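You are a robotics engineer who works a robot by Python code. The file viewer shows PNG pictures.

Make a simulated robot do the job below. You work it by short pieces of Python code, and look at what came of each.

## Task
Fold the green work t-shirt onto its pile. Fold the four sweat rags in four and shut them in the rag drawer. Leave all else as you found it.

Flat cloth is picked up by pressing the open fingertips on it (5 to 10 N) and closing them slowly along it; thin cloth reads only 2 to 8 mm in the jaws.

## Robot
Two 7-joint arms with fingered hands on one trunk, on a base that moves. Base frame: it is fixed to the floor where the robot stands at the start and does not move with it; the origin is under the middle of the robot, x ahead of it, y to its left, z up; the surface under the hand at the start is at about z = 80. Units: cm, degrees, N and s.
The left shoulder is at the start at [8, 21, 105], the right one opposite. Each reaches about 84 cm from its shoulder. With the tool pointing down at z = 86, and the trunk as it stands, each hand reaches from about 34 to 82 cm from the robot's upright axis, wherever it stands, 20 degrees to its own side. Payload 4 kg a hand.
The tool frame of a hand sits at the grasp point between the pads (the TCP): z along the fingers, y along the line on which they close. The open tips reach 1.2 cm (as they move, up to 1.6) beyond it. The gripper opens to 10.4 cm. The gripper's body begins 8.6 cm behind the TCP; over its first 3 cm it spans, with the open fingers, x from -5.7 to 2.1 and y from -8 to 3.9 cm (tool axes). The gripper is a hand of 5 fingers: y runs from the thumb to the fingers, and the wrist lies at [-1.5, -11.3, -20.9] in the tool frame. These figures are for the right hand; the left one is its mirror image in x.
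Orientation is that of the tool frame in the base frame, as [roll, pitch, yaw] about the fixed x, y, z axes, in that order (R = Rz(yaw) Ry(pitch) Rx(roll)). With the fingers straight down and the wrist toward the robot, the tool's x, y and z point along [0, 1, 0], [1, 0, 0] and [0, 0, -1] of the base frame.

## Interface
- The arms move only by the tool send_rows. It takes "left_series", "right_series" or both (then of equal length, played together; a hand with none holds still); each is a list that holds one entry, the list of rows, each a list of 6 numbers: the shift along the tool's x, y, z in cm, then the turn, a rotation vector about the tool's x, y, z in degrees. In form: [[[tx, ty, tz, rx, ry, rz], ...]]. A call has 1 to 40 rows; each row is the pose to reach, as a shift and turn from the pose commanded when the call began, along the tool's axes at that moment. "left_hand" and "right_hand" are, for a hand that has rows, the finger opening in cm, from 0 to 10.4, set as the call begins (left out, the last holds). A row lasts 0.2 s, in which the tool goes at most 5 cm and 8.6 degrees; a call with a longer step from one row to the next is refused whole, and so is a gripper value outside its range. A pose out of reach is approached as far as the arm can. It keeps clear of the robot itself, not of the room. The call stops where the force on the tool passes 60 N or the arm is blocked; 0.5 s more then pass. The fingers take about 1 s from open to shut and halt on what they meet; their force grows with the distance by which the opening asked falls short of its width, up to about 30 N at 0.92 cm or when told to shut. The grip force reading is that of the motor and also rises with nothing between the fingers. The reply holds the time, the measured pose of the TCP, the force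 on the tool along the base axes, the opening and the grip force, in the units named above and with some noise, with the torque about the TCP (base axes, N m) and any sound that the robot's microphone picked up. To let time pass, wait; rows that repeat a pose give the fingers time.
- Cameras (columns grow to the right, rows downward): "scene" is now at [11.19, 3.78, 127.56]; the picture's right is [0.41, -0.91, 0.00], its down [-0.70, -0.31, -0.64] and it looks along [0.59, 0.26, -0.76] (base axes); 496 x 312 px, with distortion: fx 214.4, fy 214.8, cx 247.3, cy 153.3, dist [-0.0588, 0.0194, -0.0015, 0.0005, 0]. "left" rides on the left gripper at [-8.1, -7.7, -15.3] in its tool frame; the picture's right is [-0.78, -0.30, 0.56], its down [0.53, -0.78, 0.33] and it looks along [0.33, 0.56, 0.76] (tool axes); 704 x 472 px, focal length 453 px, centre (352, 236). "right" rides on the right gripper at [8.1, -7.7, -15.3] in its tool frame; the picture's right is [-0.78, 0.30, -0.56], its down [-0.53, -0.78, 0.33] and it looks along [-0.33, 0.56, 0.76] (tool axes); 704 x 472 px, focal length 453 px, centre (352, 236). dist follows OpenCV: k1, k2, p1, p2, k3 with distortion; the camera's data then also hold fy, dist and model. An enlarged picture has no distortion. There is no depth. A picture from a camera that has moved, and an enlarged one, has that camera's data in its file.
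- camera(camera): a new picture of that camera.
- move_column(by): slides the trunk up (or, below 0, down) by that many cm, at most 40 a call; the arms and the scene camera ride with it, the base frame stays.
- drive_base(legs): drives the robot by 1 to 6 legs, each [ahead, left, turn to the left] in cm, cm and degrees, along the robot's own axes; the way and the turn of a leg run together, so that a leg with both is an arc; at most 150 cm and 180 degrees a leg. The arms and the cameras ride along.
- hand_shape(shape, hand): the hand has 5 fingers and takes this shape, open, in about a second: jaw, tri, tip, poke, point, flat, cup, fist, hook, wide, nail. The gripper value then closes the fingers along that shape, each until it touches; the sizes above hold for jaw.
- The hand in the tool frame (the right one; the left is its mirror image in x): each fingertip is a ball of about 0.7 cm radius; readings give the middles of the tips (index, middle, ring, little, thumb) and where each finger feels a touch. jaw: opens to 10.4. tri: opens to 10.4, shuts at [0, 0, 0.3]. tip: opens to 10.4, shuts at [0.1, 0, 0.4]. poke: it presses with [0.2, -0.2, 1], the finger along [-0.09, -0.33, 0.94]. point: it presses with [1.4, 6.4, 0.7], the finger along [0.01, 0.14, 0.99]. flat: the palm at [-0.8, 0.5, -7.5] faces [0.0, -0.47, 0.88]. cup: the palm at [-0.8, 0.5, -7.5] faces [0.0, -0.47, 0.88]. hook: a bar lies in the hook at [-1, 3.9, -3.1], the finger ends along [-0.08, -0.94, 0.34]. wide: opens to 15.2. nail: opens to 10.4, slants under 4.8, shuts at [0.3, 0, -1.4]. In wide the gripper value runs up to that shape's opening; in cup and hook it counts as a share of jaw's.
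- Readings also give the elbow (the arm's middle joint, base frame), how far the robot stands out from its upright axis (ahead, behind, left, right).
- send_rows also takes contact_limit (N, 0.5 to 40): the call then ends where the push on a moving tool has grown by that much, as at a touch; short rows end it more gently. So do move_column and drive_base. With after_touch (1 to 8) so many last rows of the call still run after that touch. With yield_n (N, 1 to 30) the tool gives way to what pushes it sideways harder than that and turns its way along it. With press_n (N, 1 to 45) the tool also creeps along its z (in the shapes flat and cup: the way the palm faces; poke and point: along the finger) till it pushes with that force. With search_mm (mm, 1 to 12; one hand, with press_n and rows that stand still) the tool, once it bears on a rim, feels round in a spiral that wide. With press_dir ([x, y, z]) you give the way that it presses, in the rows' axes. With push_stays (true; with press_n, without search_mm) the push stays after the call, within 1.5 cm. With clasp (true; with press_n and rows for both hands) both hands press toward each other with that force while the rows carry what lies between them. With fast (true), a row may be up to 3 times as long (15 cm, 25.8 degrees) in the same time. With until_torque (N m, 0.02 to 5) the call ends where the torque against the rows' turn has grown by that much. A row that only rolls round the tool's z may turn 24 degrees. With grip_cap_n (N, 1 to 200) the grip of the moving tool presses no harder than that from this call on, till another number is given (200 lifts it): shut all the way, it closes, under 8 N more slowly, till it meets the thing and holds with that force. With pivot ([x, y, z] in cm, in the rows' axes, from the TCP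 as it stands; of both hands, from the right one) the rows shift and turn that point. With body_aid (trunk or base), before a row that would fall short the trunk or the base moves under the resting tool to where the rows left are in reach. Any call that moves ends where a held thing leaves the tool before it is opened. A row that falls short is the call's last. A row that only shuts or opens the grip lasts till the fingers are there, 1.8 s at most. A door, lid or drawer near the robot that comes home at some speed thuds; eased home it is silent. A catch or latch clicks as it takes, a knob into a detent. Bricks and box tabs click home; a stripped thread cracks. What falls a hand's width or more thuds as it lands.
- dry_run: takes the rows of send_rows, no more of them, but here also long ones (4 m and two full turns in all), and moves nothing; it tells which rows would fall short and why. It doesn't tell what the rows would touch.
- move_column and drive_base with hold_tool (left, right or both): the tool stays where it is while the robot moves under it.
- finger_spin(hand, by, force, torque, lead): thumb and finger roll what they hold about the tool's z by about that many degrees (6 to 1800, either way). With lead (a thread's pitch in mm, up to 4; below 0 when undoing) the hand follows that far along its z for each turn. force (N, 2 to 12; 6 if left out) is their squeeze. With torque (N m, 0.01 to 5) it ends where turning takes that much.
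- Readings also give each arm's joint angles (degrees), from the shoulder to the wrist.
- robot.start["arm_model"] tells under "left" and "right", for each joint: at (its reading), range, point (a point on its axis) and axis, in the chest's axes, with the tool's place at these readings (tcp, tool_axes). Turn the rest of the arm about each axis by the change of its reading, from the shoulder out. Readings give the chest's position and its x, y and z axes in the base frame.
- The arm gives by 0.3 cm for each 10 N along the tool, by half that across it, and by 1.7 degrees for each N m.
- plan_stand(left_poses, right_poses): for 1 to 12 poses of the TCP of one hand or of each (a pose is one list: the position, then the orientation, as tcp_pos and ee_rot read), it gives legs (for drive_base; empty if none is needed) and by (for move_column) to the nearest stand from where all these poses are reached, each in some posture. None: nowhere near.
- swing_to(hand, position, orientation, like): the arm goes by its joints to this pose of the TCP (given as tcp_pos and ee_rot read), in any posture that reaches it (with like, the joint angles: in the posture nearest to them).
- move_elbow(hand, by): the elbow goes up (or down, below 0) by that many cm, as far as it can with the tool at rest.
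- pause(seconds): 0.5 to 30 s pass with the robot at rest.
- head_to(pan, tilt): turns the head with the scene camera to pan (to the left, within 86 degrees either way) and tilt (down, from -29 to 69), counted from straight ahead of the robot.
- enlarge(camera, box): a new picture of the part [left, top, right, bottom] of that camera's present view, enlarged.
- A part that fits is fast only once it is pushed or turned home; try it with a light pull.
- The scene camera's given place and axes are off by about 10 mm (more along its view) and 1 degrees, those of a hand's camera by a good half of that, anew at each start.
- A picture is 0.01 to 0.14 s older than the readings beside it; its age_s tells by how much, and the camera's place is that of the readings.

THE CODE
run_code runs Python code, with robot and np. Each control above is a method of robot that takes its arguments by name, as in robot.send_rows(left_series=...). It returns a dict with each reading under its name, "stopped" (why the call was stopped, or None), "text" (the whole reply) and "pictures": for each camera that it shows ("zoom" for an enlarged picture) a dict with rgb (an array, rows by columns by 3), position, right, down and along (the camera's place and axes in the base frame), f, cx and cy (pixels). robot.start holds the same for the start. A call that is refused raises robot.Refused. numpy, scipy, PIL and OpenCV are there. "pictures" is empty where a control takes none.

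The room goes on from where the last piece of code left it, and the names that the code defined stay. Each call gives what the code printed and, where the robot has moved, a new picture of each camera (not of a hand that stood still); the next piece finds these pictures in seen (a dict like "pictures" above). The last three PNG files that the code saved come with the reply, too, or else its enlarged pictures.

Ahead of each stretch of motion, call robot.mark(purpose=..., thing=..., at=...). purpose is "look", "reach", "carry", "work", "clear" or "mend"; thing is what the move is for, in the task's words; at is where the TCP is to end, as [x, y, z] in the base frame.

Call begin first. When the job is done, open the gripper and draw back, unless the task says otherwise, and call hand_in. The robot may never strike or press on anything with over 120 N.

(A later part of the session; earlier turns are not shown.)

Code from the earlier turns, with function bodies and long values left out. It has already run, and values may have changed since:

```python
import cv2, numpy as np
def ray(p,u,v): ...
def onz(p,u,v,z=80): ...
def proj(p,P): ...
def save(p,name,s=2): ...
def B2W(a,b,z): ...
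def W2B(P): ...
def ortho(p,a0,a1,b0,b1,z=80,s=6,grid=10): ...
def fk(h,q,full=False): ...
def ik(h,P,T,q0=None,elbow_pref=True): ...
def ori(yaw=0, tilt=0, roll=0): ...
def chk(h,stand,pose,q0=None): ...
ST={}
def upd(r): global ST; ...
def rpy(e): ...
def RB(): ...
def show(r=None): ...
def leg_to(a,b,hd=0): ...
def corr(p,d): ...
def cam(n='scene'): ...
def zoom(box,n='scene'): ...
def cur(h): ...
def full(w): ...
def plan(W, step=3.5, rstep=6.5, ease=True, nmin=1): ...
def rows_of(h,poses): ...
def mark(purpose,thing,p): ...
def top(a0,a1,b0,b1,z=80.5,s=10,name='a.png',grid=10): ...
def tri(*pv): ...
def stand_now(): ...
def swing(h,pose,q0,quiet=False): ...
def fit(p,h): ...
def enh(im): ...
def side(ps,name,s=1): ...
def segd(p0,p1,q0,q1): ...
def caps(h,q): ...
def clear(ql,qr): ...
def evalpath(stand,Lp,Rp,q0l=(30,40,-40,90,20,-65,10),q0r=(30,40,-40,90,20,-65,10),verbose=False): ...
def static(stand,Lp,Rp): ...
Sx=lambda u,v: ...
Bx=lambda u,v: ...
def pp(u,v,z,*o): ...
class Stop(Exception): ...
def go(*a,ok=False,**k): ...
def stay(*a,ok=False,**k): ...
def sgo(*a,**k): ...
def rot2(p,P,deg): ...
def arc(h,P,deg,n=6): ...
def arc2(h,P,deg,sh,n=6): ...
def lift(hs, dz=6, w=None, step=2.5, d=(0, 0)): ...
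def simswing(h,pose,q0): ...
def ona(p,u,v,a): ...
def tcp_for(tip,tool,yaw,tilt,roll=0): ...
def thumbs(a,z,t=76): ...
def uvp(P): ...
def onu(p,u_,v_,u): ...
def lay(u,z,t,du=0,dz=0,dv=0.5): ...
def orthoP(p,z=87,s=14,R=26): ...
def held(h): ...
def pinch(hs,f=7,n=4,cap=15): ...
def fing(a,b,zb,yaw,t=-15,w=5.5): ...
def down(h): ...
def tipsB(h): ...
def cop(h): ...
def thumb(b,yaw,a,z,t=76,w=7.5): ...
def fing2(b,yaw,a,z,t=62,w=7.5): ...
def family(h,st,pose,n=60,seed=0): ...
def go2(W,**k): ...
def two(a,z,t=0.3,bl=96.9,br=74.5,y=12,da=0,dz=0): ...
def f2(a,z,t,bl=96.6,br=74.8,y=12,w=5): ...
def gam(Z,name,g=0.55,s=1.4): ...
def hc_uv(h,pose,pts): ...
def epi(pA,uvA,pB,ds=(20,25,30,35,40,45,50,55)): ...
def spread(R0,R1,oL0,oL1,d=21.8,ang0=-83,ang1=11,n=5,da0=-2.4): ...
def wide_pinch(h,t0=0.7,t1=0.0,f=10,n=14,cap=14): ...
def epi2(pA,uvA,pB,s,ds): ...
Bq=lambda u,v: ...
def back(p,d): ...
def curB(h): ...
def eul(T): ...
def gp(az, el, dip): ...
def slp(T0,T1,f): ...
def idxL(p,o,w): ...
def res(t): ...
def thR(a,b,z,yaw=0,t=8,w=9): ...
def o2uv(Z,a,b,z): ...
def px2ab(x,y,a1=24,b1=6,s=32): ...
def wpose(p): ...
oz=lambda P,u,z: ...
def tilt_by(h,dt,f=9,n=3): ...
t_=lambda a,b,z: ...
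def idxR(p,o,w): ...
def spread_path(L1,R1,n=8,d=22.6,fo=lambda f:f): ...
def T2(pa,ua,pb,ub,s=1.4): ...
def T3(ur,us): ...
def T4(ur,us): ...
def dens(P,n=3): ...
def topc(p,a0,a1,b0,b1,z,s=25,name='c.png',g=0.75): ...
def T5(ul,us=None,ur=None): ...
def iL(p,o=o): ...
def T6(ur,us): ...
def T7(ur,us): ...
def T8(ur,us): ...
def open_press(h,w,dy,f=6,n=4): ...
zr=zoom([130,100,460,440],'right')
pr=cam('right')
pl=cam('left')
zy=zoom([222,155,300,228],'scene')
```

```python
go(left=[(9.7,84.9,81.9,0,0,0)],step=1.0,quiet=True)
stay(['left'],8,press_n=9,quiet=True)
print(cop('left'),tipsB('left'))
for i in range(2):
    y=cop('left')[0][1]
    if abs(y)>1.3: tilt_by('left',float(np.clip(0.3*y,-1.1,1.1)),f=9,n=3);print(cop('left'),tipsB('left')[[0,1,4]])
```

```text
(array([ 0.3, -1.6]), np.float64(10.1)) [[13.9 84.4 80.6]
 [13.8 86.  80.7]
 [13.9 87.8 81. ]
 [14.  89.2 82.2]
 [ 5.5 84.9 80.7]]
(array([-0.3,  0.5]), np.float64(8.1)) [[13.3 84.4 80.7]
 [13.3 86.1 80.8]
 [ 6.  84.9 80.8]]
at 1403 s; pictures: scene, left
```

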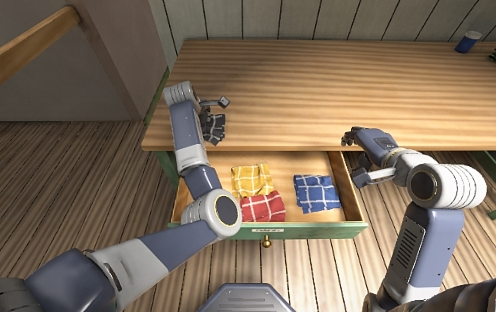

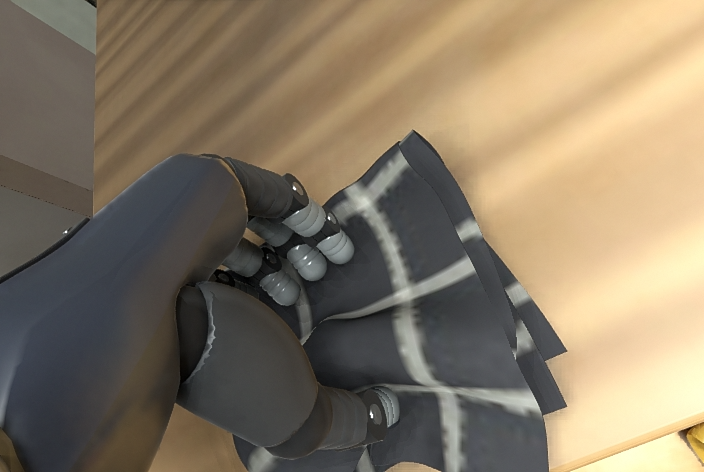

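```python
mark('carry','black sweat rag',(9,85,88))
wide_pinch('left',t0=0.2,t1=0,f=9,n=12,cap=8.5)
zl=zoom([200,120,620,472],'left'); gam(zl,'b.png',g=0.6,s=1.3)
c=curB('left')
go(left=[(c[0],c[1],84,0,0,0),(c[0]-0.5,c[1],88.5,0,0,0)],step=1.2,ok=True)
print(held('left'))
zl=zoom([200,120,620,472],'left'); gam(zl,'a.png',g=0.6,s=1.3)
zy=zoom([170,85,240,150],'scene'); gam(zy,'c.png',g=0.7,s=2.0)
```

```text
None gap 2.46 7.4 (array([0.1, 1.6]), np.float64(10.4))
gap 2.25 8.7
t 1409.4 stop None | base [-57.21  70.7 ] hd -0.1 chest z 112.22
  left [ 9.4  84.83 88.09] F [-0.58 -0.43  0.  ] w 0.41 g 8.4 q [-32.  63.  51.  69. -36. -76. -18.] el [-28.  76.  97.]
  right [-12.01  43.96  92.25] F [ 1.1  -0.18 -0.7 ] w 5.98 g 0.1 q [ 61.  17. -42. 132.  28. -86.  -7.] el [-47.  42.  83.]
  >> left joints allow a turn about the tool's z of: [80.0, -90.0]
1.64
at 1410 s; pictures: scene, left, b.png, a.png, c.png
```

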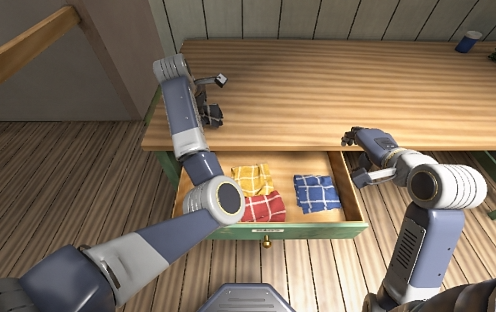

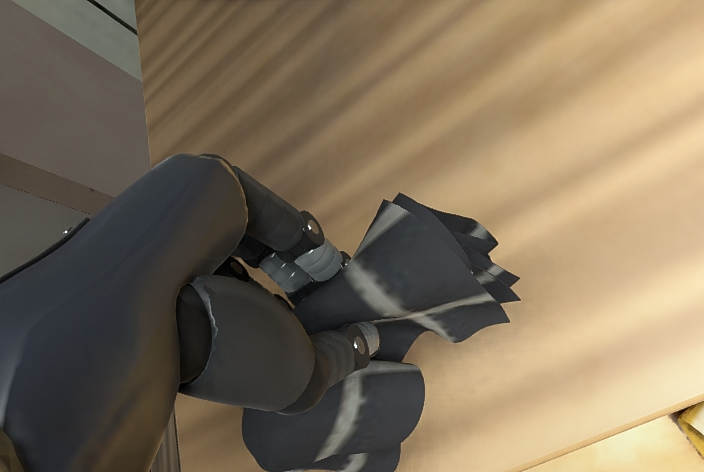

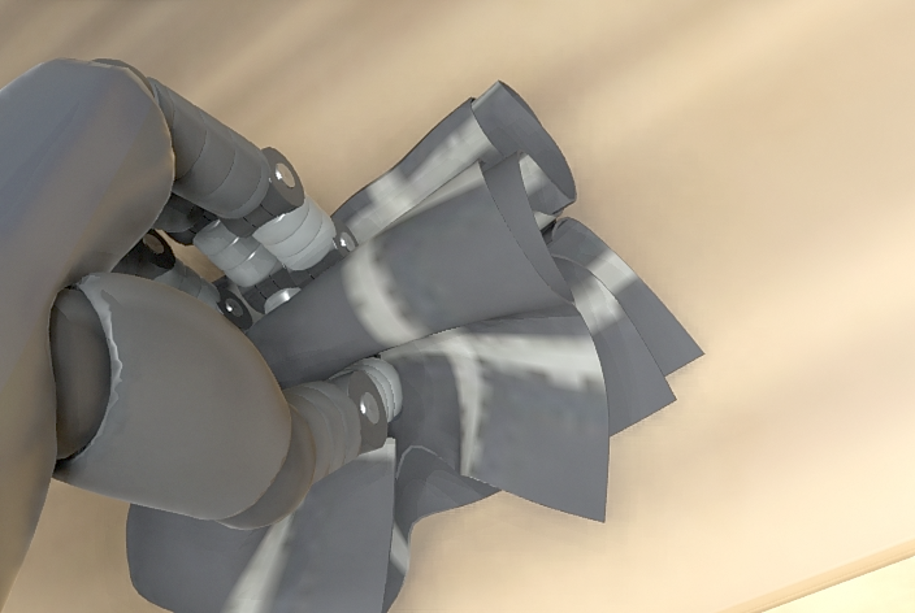

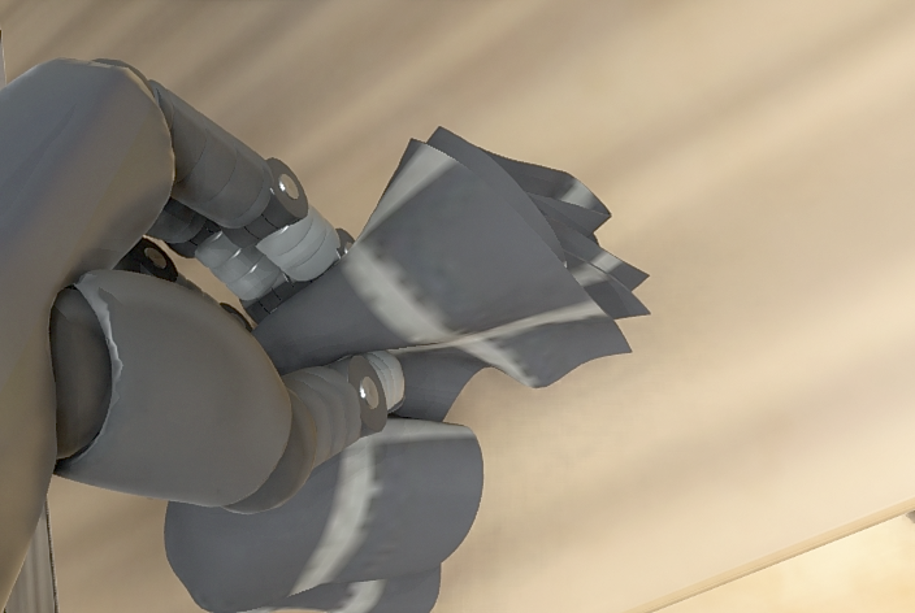

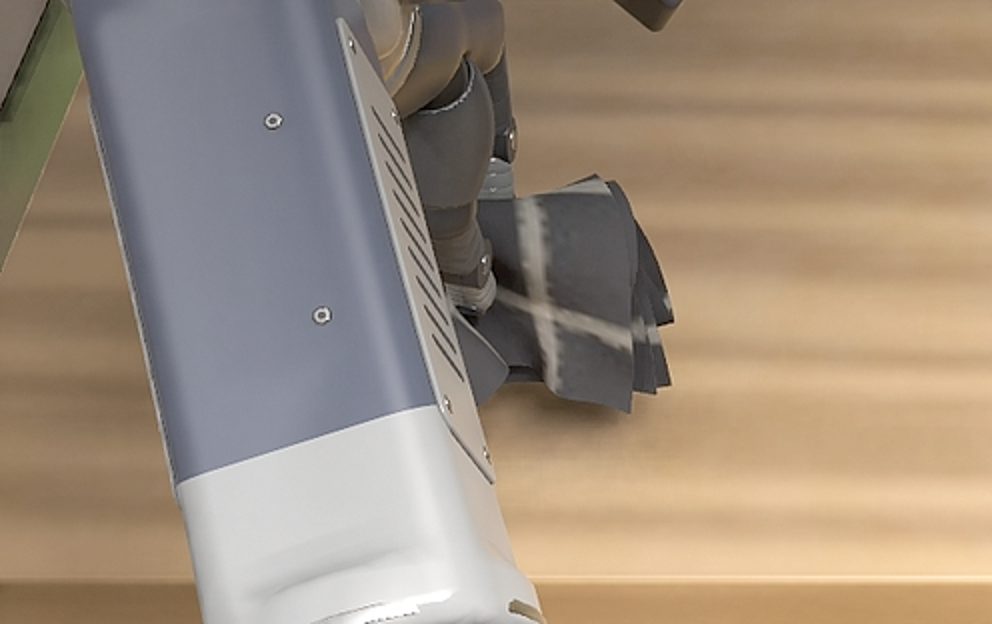

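```python
def T9(ul,us): return np.round(tri((zl,(ul[0]/1.3,ul[1]/1.3)),(zy,(us[0]/2,us[1]/2))),1)
for n,ul,us in [('L1',(632,352),(631,414)),('L2',(649,313),(656,393)),('L3',(649,275),(672,386)),('far R',(611,215),(674,322)),('ridge R',(412,139),(597,175)),('edge stripe',(535,386),(557,393)),('X',(460,340),(545,313))]:
    print(n,T9(ul,us))
P=[(1,84.3,88,0,0,0),(-8,83.5,86,0,2,0),(-13,83.3,79,0,0,0),(-13.5,83.3,73,0,0,0),(-10,83.3,69.8,0,0,0),(-11,83.3,67.4,0,0,0)]
print(evalpath(stand_now(),P,None,ST['left_joint angles'],ST['right_joint angles'],verbose=True))
d=go(left=P,dry=True)
```

```text
L1 [ 7.5 79.9 82.6  0.2]
L2 [ 8.  78.9 83.1  0.1]
L3 [ 9.1 78.5 82.3  0.2]
far R [10.3 78.3 84.4  0.2]
ridge R [11.6 80.5 90.1  0.1]
edge stripe [ 7.6 82.4 83.6  0.1]
X [ 8.4 82.5 86.7  0.2]
left [ 1.  84.3 88.   0.   0.   0. ] [-43.  53.  54.  92. -33. -85. -21.] e 0.0 el [-33.  74.  93.]
left [-8.  83.5 86.   0.   2.   0. ] [-60.  37.  61. 113. -27. -89. -17.] e 0.0 el [-41.  75.  88.]
left [-13.   83.3  79.    0.    0.    0. ] [-77.  13.  70. 117. -15. -84.   1.] e 0.0 el [-49.  85.  83.]
left [-13.5  83.3  73.    0.    0.    0. ] [-79.  -5.  61. 111.  -7. -73.  19.] e 0.0 el [-51.  94.  82.]
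left [-10.   83.3  69.8   0.    0.    0. ] [-73.   5.  63. 100. -10. -66.   9.] e 0.0 el [-50.  89.  82.]
left [-11.   83.3  67.4   0.    0.    0. ] [-75.  -2.  60.  98.  -8. -62.  17.] e 0.0 el [-51.  92.  82.]
[ 0.  26.3 99.  -0.6]
dry 14 rows: every row is in reach
left fingertips at the last pose, as now bent (base frame): [[-2.0, 87.1, 67.1], [-2.7, 88.6, 67.2], [-3.6, 90.1, 67.4], [-4.0, 91.5, 68.7], [-3.7, 86.9, 67.3]]
at 1410 s; pictures: scene
```

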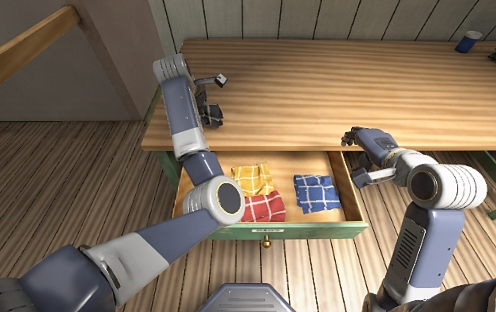

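```python
mark('carry','black sweat rag',(-11.3,83.3,67.4))
go(left=[(1,84.3,88,0,0,0),(-8,83.5,86,0,2,0),(-13.3,83.3,79,0,0,0),(-14.3,83.3,73,0,0,0)],step=2.0,quiet=True)
go(left=[(-12.8,83.3,71.3,0,0,0),(-9.5,83.3,69.7,0,0,0),(-10.2,83.3,68.7,0,0,0),(-11.4,83.3,67.6,0,0,0)],step=0.7,contact_limit=5,ok=True)
print(held('left'))
zl=zoom([200,120,620,472],'left'); gam(zl,'a.png',g=0.6,s=1.3)
zy=zoom([160,150,250,230],'scene'); gam(zy,'c.png',g=0.7,s=2.0)
```

```text
t 1418.0 stop None | base [-57.21  70.7 ] hd -0.1 chest z 112.19
  left [-11.41  83.19  67.65] F [-0.7  -0.18  2.  ] w 0.41 g 8.3 q [-96.  28. 106. 100. -17. -55. -16.] el [-52.  77.  86.]
  right [-12.07  44.03  92.15] F [-0.36 -0.4   0.3 ] w 5.98 g 0.0 q [ 61.  17. -42. 131.  28. -86.  -7.] el [-46.  42.  83.]
  >> left joints allow a turn about the tool's z of: [130.0, -180.0]
1.64
at 1418 s; pictures: scene, left, a.png, c.png
```

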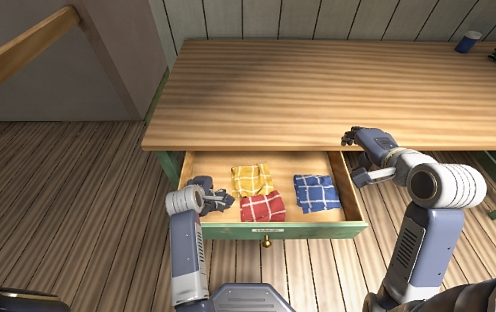

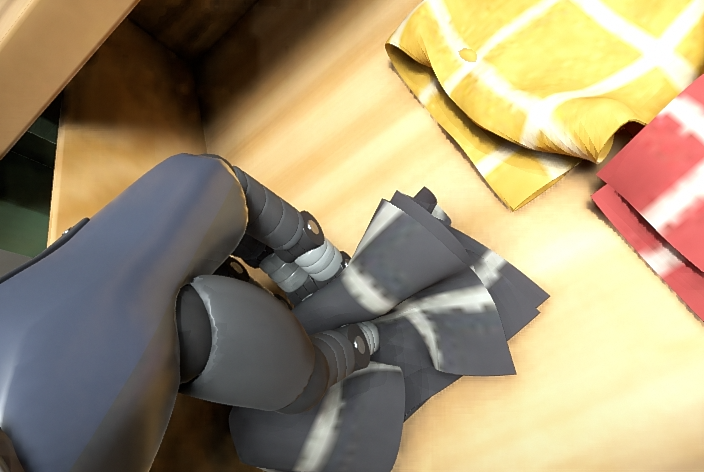

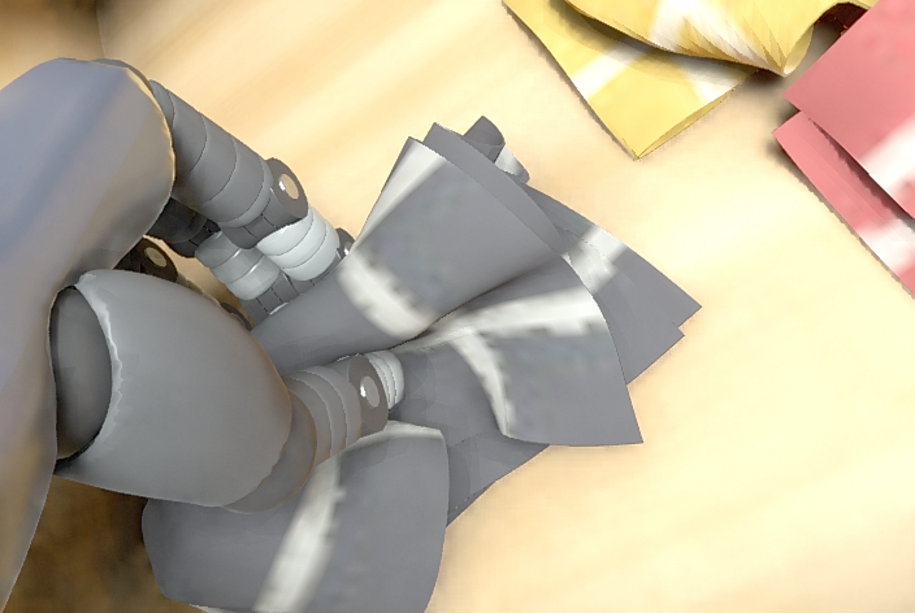

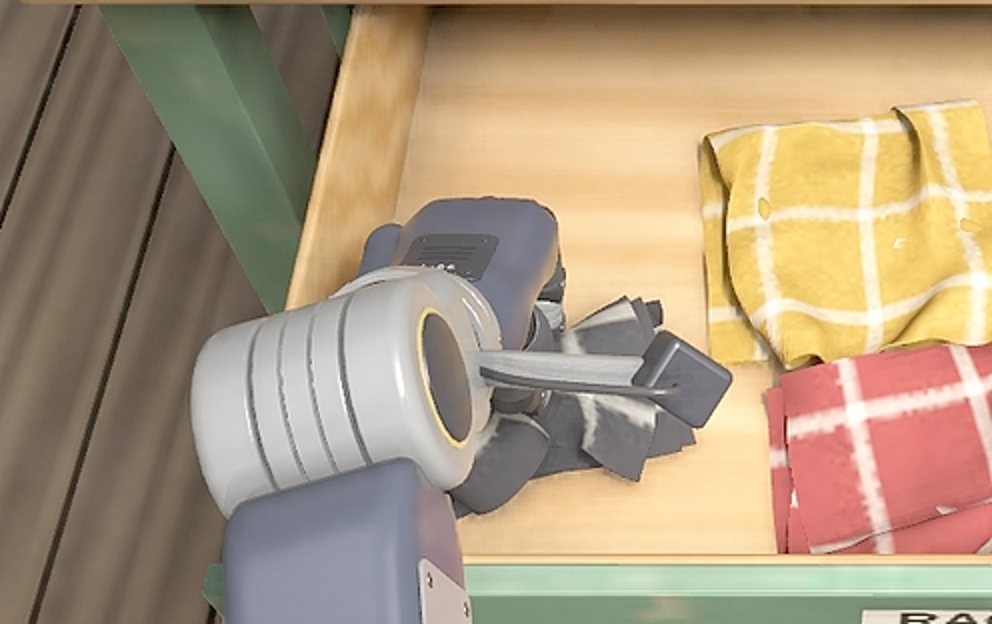

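```python
mark('work','black sweat rag',(-11.4,83.2,66.7))
stay(['left'],5,press_n=8,quiet=True);print(cop('left'),curB('left'))
def bal(h,f=8,tgt=0.3):
    y=cop(h)[0][1]-tgt
    if abs(y)>1.2: tilt_by(h,float(np.clip(0.35*y,-1.3,1.3)),f=f,n=2);print('  bal',cop(h))
open_press('left',2.4,0,f=8,n=4);bal('left')
zl=zoom([200,100,620,472],'left'); gam(zl,'a.png',g=0.6,s=1.2)
open_press('left',4.8,0,f=8,n=4);bal('left')
zl=zoom([200,100,620,472],'left'); gam(zl,'b.png',g=0.6,s=1.2)
open_press('left',7,0,f=8,n=4)
zl=zoom([200,100,620,472],'left'); gam(zl,'c.png',g=0.6,s=1.2)
print(tipsB('left'))
```

```text
(array([0.3, 1. ]), np.float64(6.2)) [-11.48  83.17  67.21   0.05   0.7    0.  ]
2.4 None 3.2 (array([0. , 1.4]), np.float64(6.3)) [-11.43  83.29  66.69]
4.8 None 4.91 (array([-0.5,  2.6]), np.float64(7.6)) [-11.26  83.16  66.65]
  bal (array([-0.1, -0.8]), np.float64(8.8))
7 None 6.94 (array([ 0.3, -2.6]), np.float64(8.5)) [-11.51  83.23  66.65]
[[ -7.9  82.6  66.3]
 [ -7.8  84.4  66.4]
 [ -8.2  86.1  66.8]
 [ -8.2  87.4  68. ]
 [-14.8  83.3  66.3]]
at 1426 s; pictures: scene, left, a.png, b.png, c.png
```

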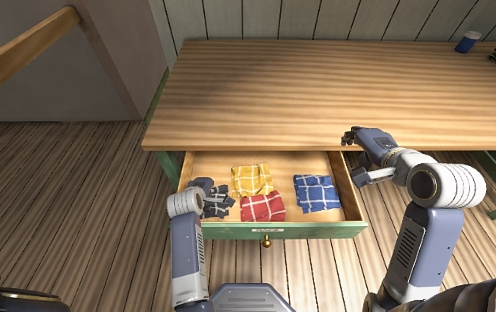

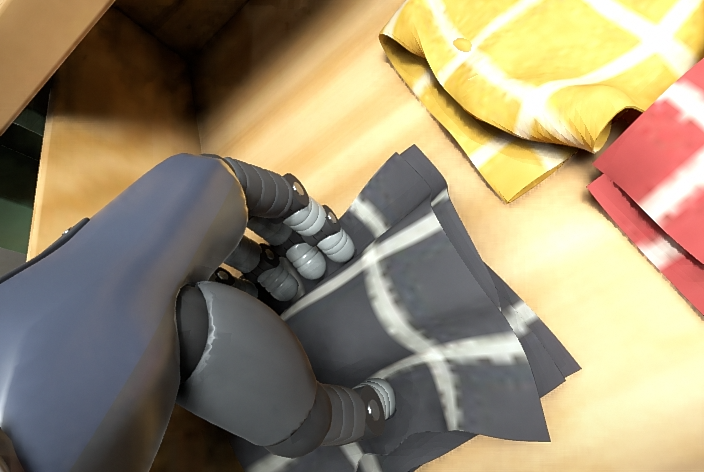

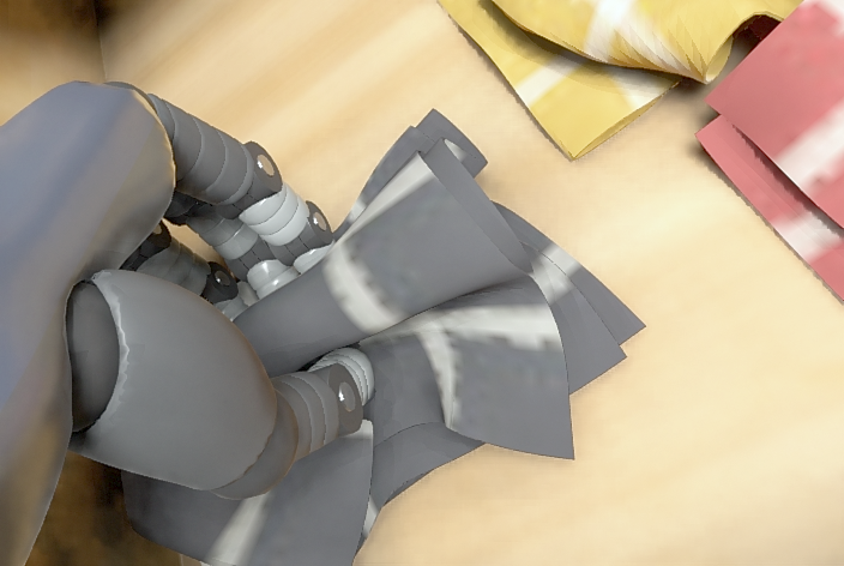

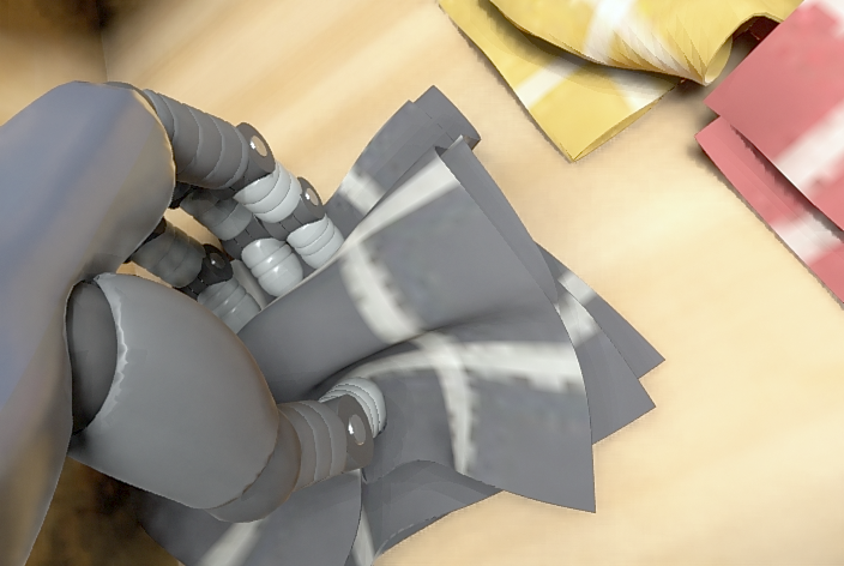

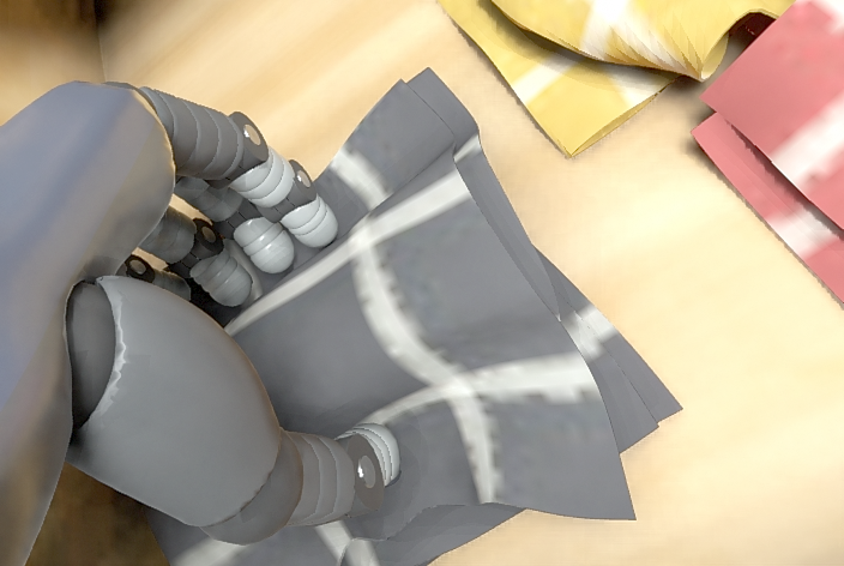

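```python
bal('left')
open_press('left',8.6,0,f=7,n=5)
zl=zoom([200,80,620,472],'left'); gam(zl,'c.png',g=0.6,s=1.3)
print(tipsB('left'))
```

```text
bal (array([-0.5,  1.9]), np.float64(7.3))
8.6 None 10.46 (array([1. , 4.3]), np.float64(7.1)) [-11.39  83.32  66.52]
[[ -6.1  82.8  66.1]
 [ -6.2  84.5  66.2]
 [ -6.4  86.2  66.5]
 [ -6.5  87.6  68.2]
 [-16.6  83.3  66.2]]
at 1429 s; pictures: scene, left, c.png
```

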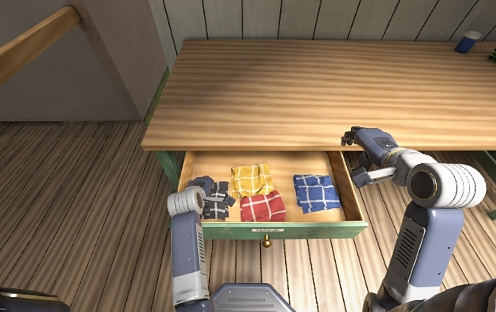

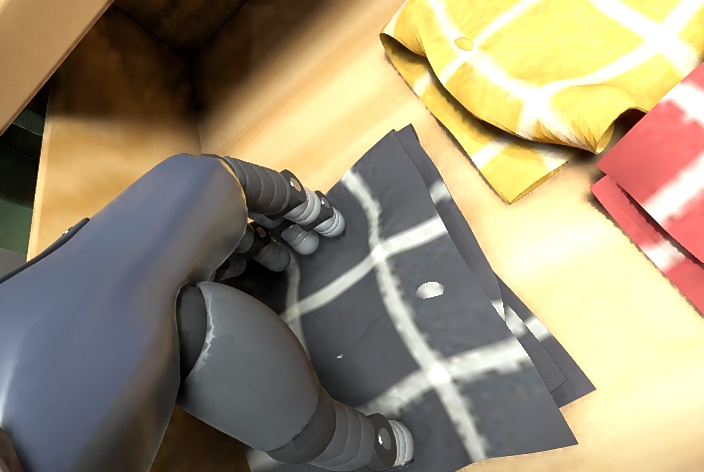

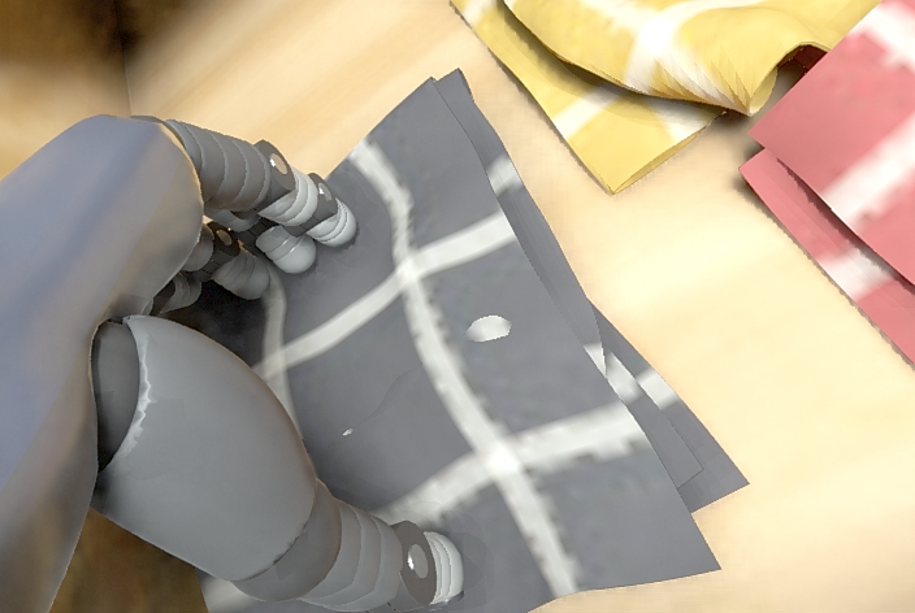

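```python
mark('clear','black sweat rag',(-10,100,92))
lift(['left'],dz=4,step=1.2)
go(left=[(-11,85,79,0,3,0),(-10,93,88,-4,12,0),(-9,101,92,-8,20,0)],lh=5,step=2.5,quiet=True,ok=True)
zy=zoom([175,150,350,232],'scene'); gam(zy,'c.png',g=0.8,s=2.4)
topc(zy,-24,8,35,94,66.2,name='b.png',g=0.75,s=20)
zl=zoom([380,200,704,472],'left'); gam(zl,'a.png',g=0.6,s=1.3)
```

```text
at 1433 s; pictures: scene, left, c.png, b.png, a.png
```

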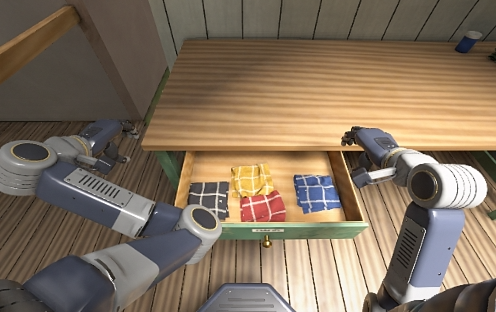

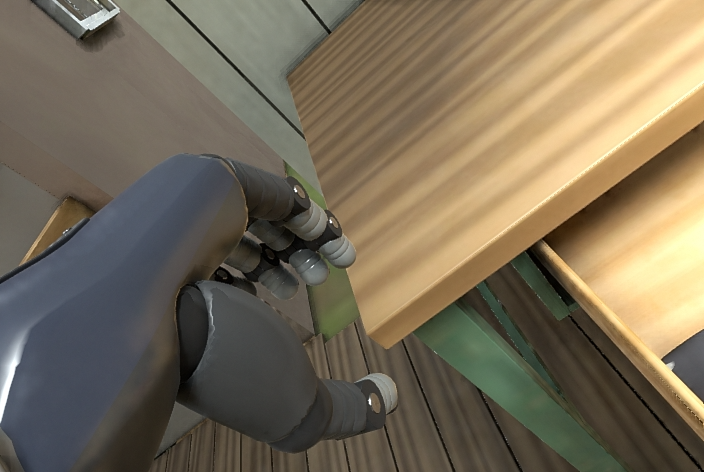

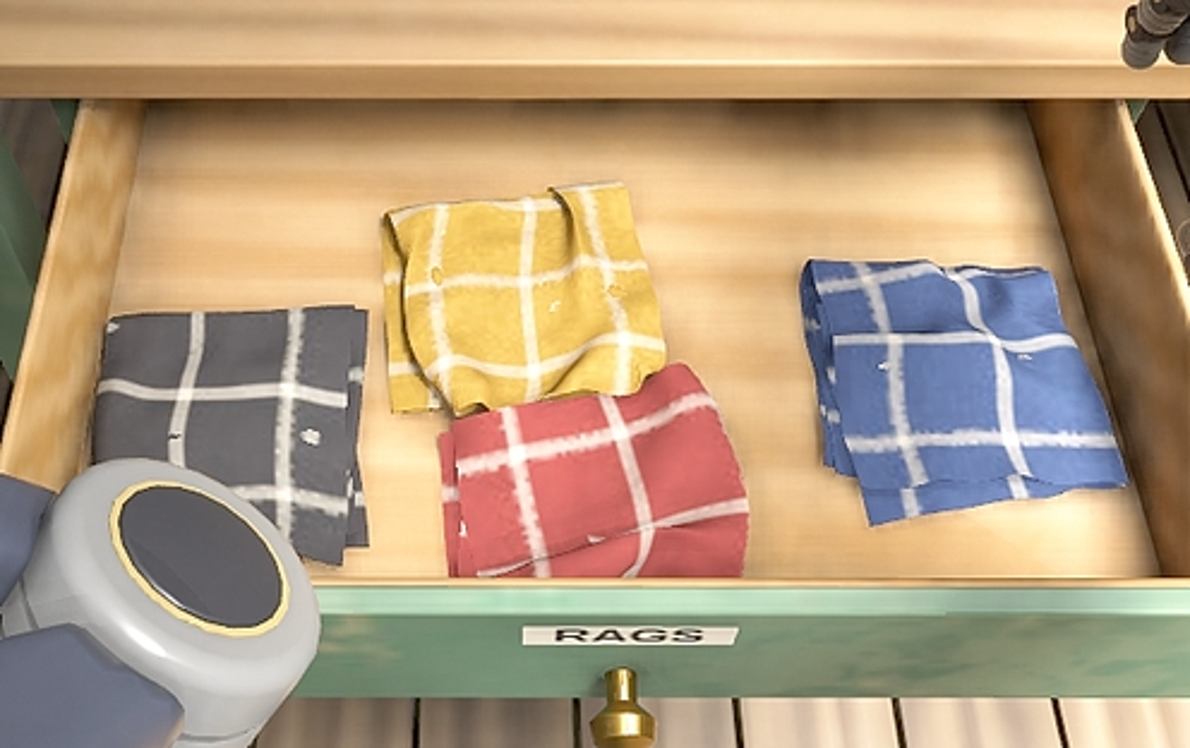

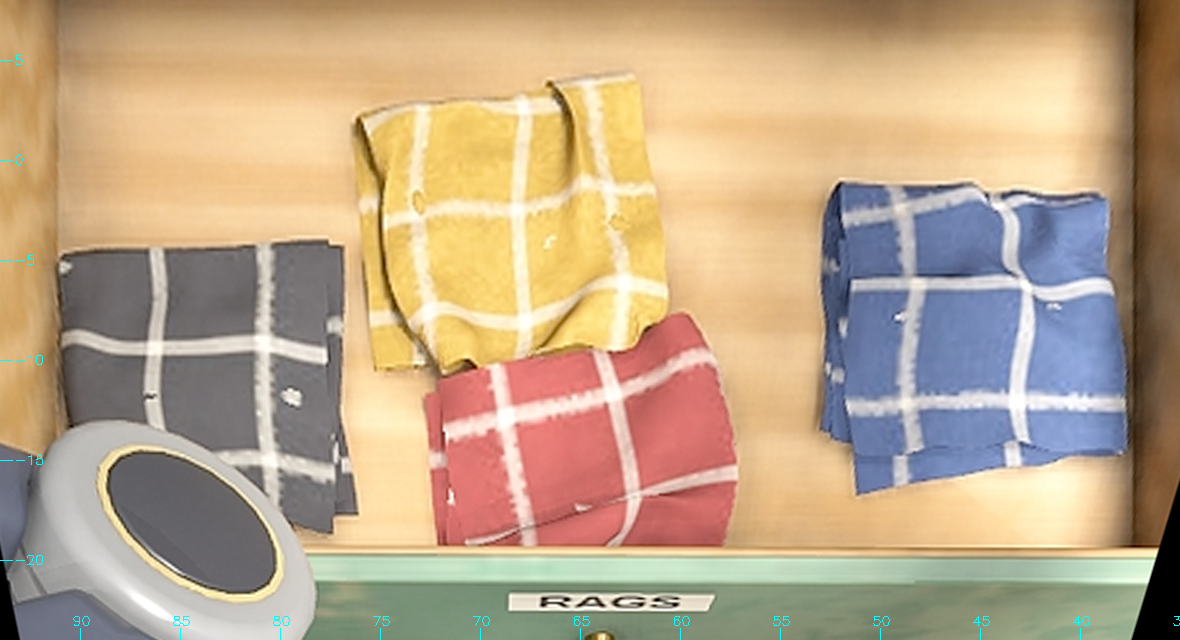

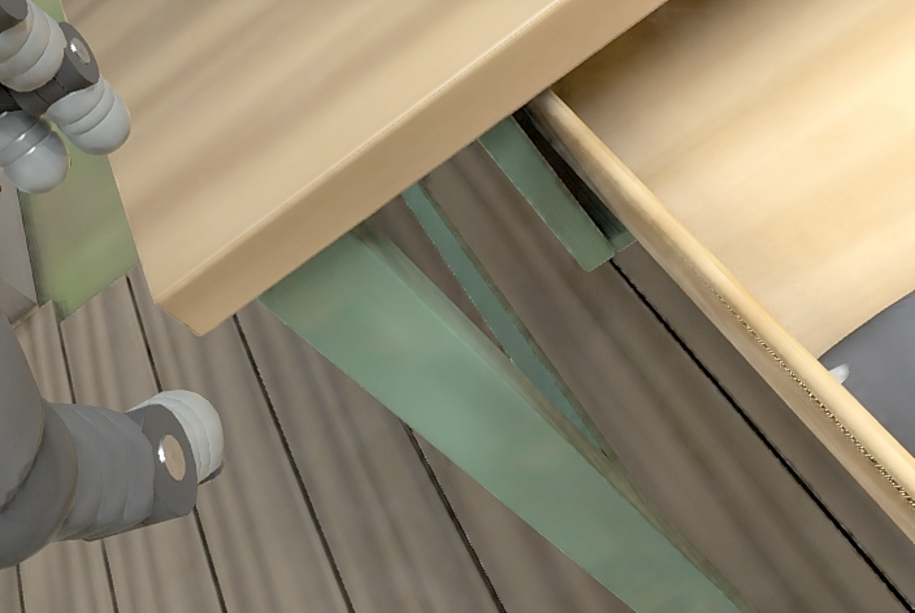

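```python
ql=ST['left_joint angles'];qr=ST['right_joint angles']
for a0 in (-66,-68,-70):
    c=curB('right');c[0]+=a0-stand_now()[0]
    P=[tuple(c),(-29,49,85,4,24,0),(-31,54,76,2,32,0),(-29.5,55.5,70.5,0,38,0),(-20,55.5,70.3,0,44,0),(-10,55.5,70,0,50,0),(2.5,55.5,70,0,54,0)]
    print(a0,evalpath((a0,70.4,0,112.2),None,P,ql,qr,verbose=a0==-68))
```

```text
-66 [ 0.   6.9 99.  -6.9]
right [-23.44  43.99  92.29   4.65  19.7   -0.2 ] [ 61.  18. -42. 131.  27. -87.  -6.] e 0.0 el [-58.  42.  83.]
right [-29.  49.  85.   4.  24.   0.] [ 50. -27. -27. 137.  22. -61. -37.] e 0.0 el [-71.  60.  86.]
right [-31.  54.  76.   2.  32.   0.] [ 20. -44. -13. 121.  34. -14. -47.] e 0.0 el [-81.  56.  92.]
right [-29.5  55.5  70.5   0.   38.    0. ] [  7. -37. -12. 104.  34.   9. -40.] e 0.0 el [-80.  51.  89.]
right [-20.   55.5  70.3   0.   44.    0. ] [  9. -19. -15.  91.  36.  11. -40.] e 0.0 el [-72.  51.  84.]
right [-10.   55.5  70.    0.   50.    0. ] [  7.   0. -17.  72.  34.  18. -33.] e 0.0 el [-62.  49.  82.]
right [ 2.5 55.5 70.   0.  54.   0. ] [  2.  27. -20.  38.  34.  29. -21.] e 0.0 el [-48.  48.  85.]
-68 [ 0.   9.5 99.  -6. ]
-70 [ 0.  12.4 99.  -4.4]
at 1433 s; pictures: none, as the robot has not moved
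```

```python
mark('reach','rag drawer',(-30,53,70.5))
r=upd(robot.drive_base(legs=[leg_to(-69.5,70.4,0)]));print(r['stopped'],stand_now(),curB('right'))
zy=zoom([180,125,340,205],'scene'); gam(zy,'c.png',g=0.75,s=2.4)
P=[(-29,47,85,4,24,0),(-31.5,51,76,4,32,0),(-29.5,53,70.5,3,38,0),(-20,53,70.3,2,44,0),(-10,53,70,0,50,0),(2.5,53,70,0,54,0)]
d=go(right=P,dry=True)
```

```text
None (np.float64(-68.77643820171667), np.float64(70.02693477022835), np.float64(0.25), np.float64(112.16)) [-24.13  43.75  92.17   4.85  19.8   -0.1 ]
dry 19 rows: every row is in reach
right fingertips at the last pose, as now bent (base frame): [[22.0, 64.5, 72.8], [22.6, 62.9, 72.8], [22.9, 61.3, 73.0], [22.5, 59.5, 74.0], [18.0, 62.4, 66.8]]
at 1435 s; pictures: scene, right, left, c.png
```

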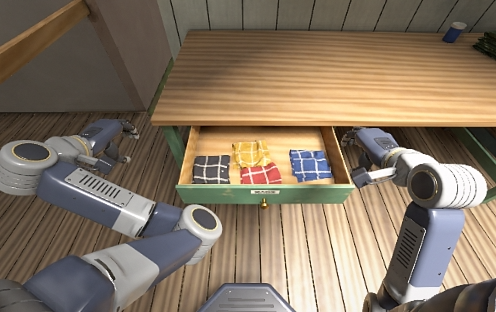

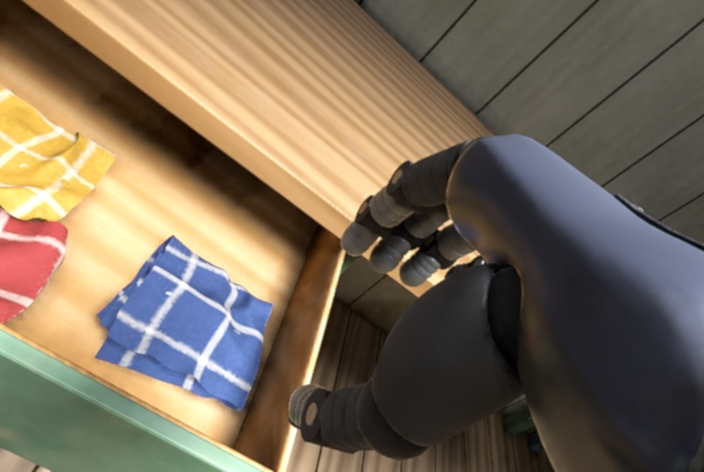

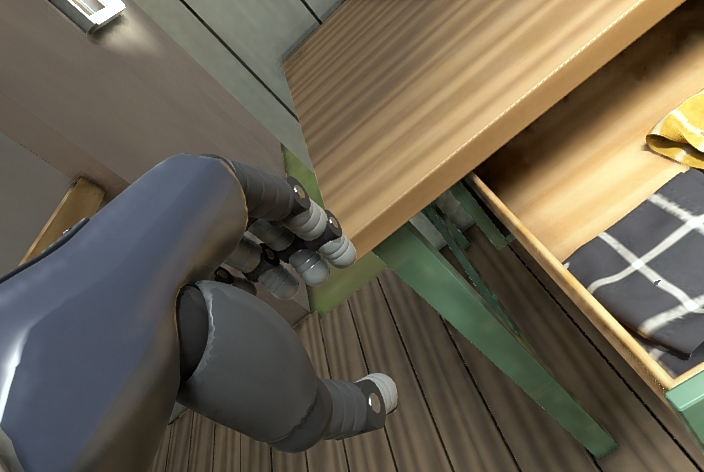

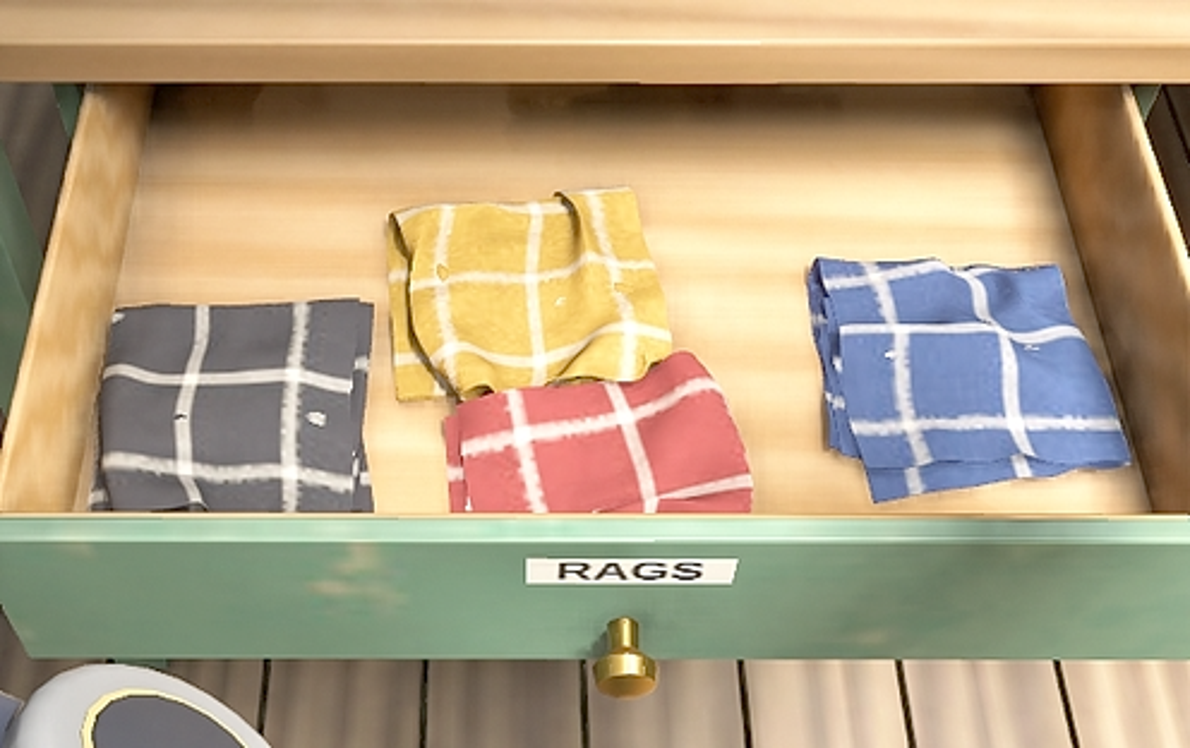

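```python
zl=zoom([540,140,704,400],'left'); gam(zl,'a.png',g=0.6,s=1.5)
zr=zoom([0,60,300,430],'right'); gam(zr,'b.png',g=0.8,s=1.5)
```

```text
at 1435 s; pictures: a.png, b.png
```

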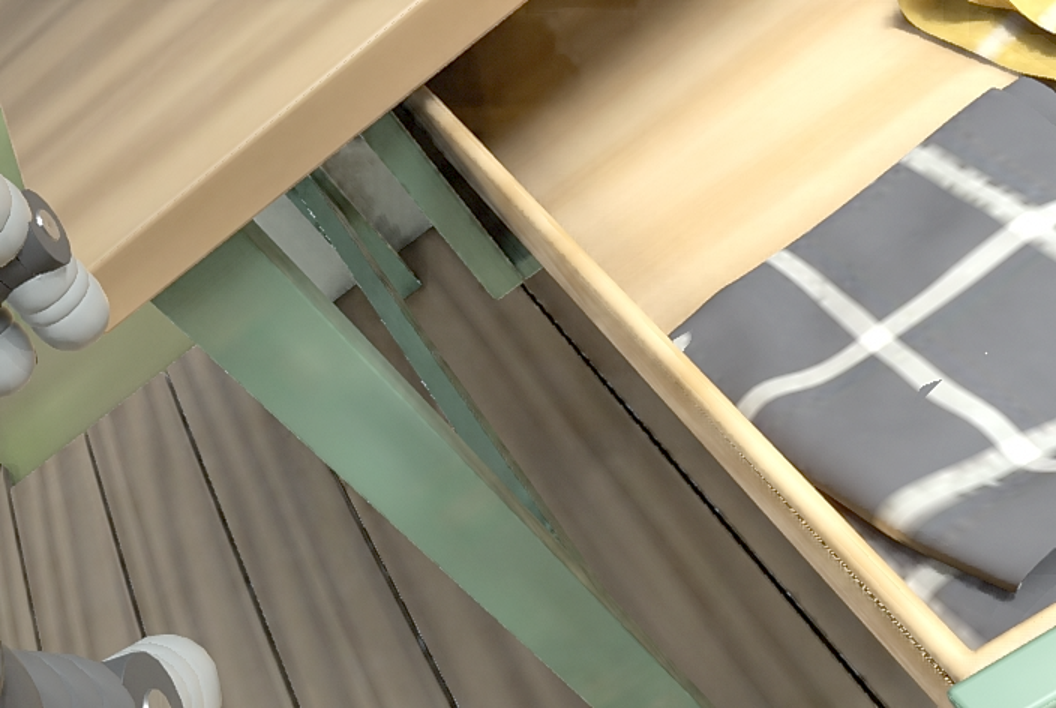

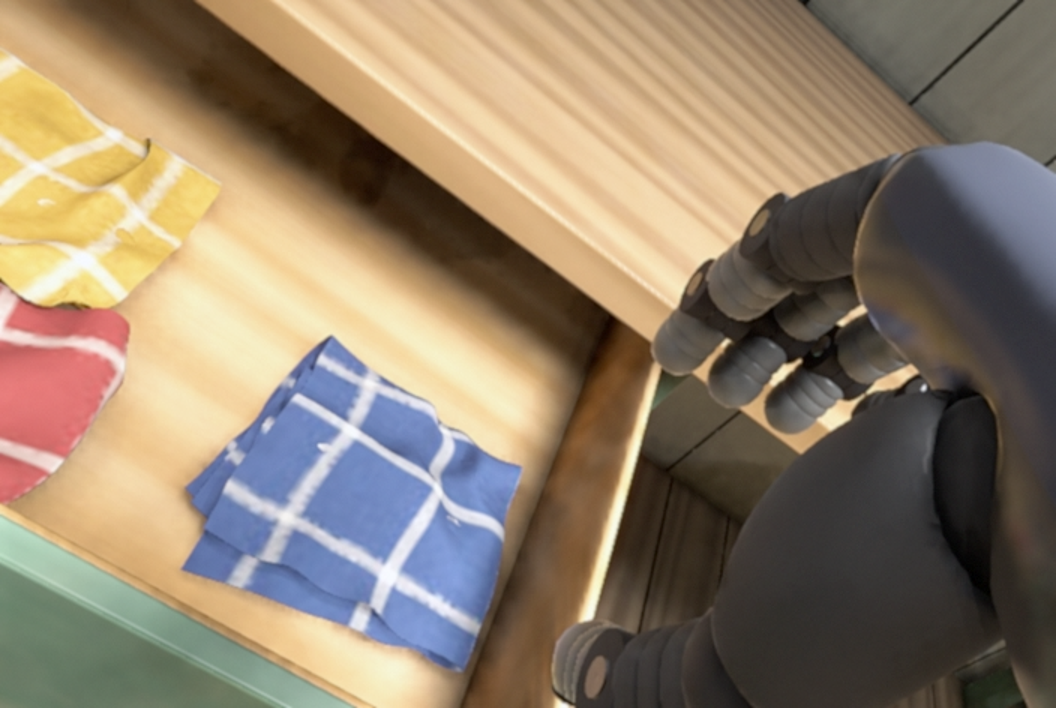

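```python
mark('reach','rag drawer',(-27.5,53,69))
sgo(right=[(-29,47,85,4,24,0),(-32,51,76,4,32,0),(-30.3,53,69.5,3,38,0),(-28.2,53,69,3,39,0)],rh=0.3,grip_cap_n=5,step=2.5,quiet=True)
mark('work','rag drawer',(1.6,53,68.3))
go(right=[(-26.3,53,69,3,40,0)],step=0.5,quiet=True);print(ST['right_wrist_force'])
r=go(right=[(-20,53,68.8,2,44,0),(-10,53,68.5,0,50,0),(-1.5,53,68.3,0,54,0)],step=1.3,rstep=3)
print(r['text'][:1500])
```

```text
[-5.8, -0.1, 1.4]
t 1446.3 stop None | base [-69.06  70.05] hd 0.2 chest z 112.18
  left [-21.27 100.89  91.99] F [0.42 0.28 0.1 ] w 5.04 g 0.1 q [ -25.   44.   72.  120.    6. -103.  -59.] el [-43.  81.  90.]
  right [-1.65 52.94 68.37] F [-5.53  2.06  1.4 ] w 0.35 g 0.0 q [-20.  21.  29.  44. -16.  28.   4.] el [-53.  53.  84.]
  >> right_touch: [-, [-1.16, 2.83, 0.14], -, -, -]
  >> right joints allow a turn about the tool's z of: [300.0, -310.0]
clock: 1446.3
left_tcp_pos: [-18.42, 100.49, 91.99]
left_ee_rot: [160.1, -0.1, 101.6]
left_wrist_force: [0.3, 0.4, 0.1]
left_moment: [-0.03, -0.01, 0.03]
left_gripper_width: 5.04
left_grasp_force: 0.1
left_shape: jaw
left_fingertips: [[-0.53, 3.16, 0.37], [1.12, 3.26, 0.41], [2.75, 3.34, 0.07], [4.26, 3.45, -1.2], [0.03, -3.29, 0.25]]
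left_joint angles: [-24.8, 44.5, 71.7, 120.3, 6.3, -103.2, -58.7]
left_elbow: [-32.28, 74.19, 90.32]
right_tcp_pos: [16.05, 61.81, 68.37]
right_ee_rot: [126.0, 0.0, 109.5]
right_wrist_force: [-5.9, 0.1, 1.4]
right_moment: [0.02, -0.17, -0.06]
right_gripper_width: 0.35
right_grasp_force: 0.0
right_shape: jaw
right_fingertips: [[0.65, 0.83, 0.38], [-1.16, 0.84, 0.47], [-2.78, 0.92, -0.05], [-4.17, 1.11, -1.23], [-0.04, -0.95, 0.29]]
right_touch: [-, [-1.16, 2.83, 0.14], -, -, -]
right_joint angles: [-19.6, 20.7, 28.7, 43.9, -15.9, 28.5, 4.4]
right_elbow: [-32.33, 44.95, 83.56]
right joints allow a turn about the tool's z of: [300.0, -310.0]
trunk travel left (down, up): [-49.7, 34.3]
robot x, y, heading: [-53.22, 55.5, 19.7]
stands out: [69.4, 27.0, 40.0, 29.2]
chest position: [-53.04, 55.58, 112.18]
chest axes: [[0.9426, 0.3339, -0.0014], [-0.3339, 0.9426, -0.0003], [0.0012, 0.0007, 1.0]]
head pan, tilt: [0.0, 52.0]
at 1446 s; pictures: scene, right
```

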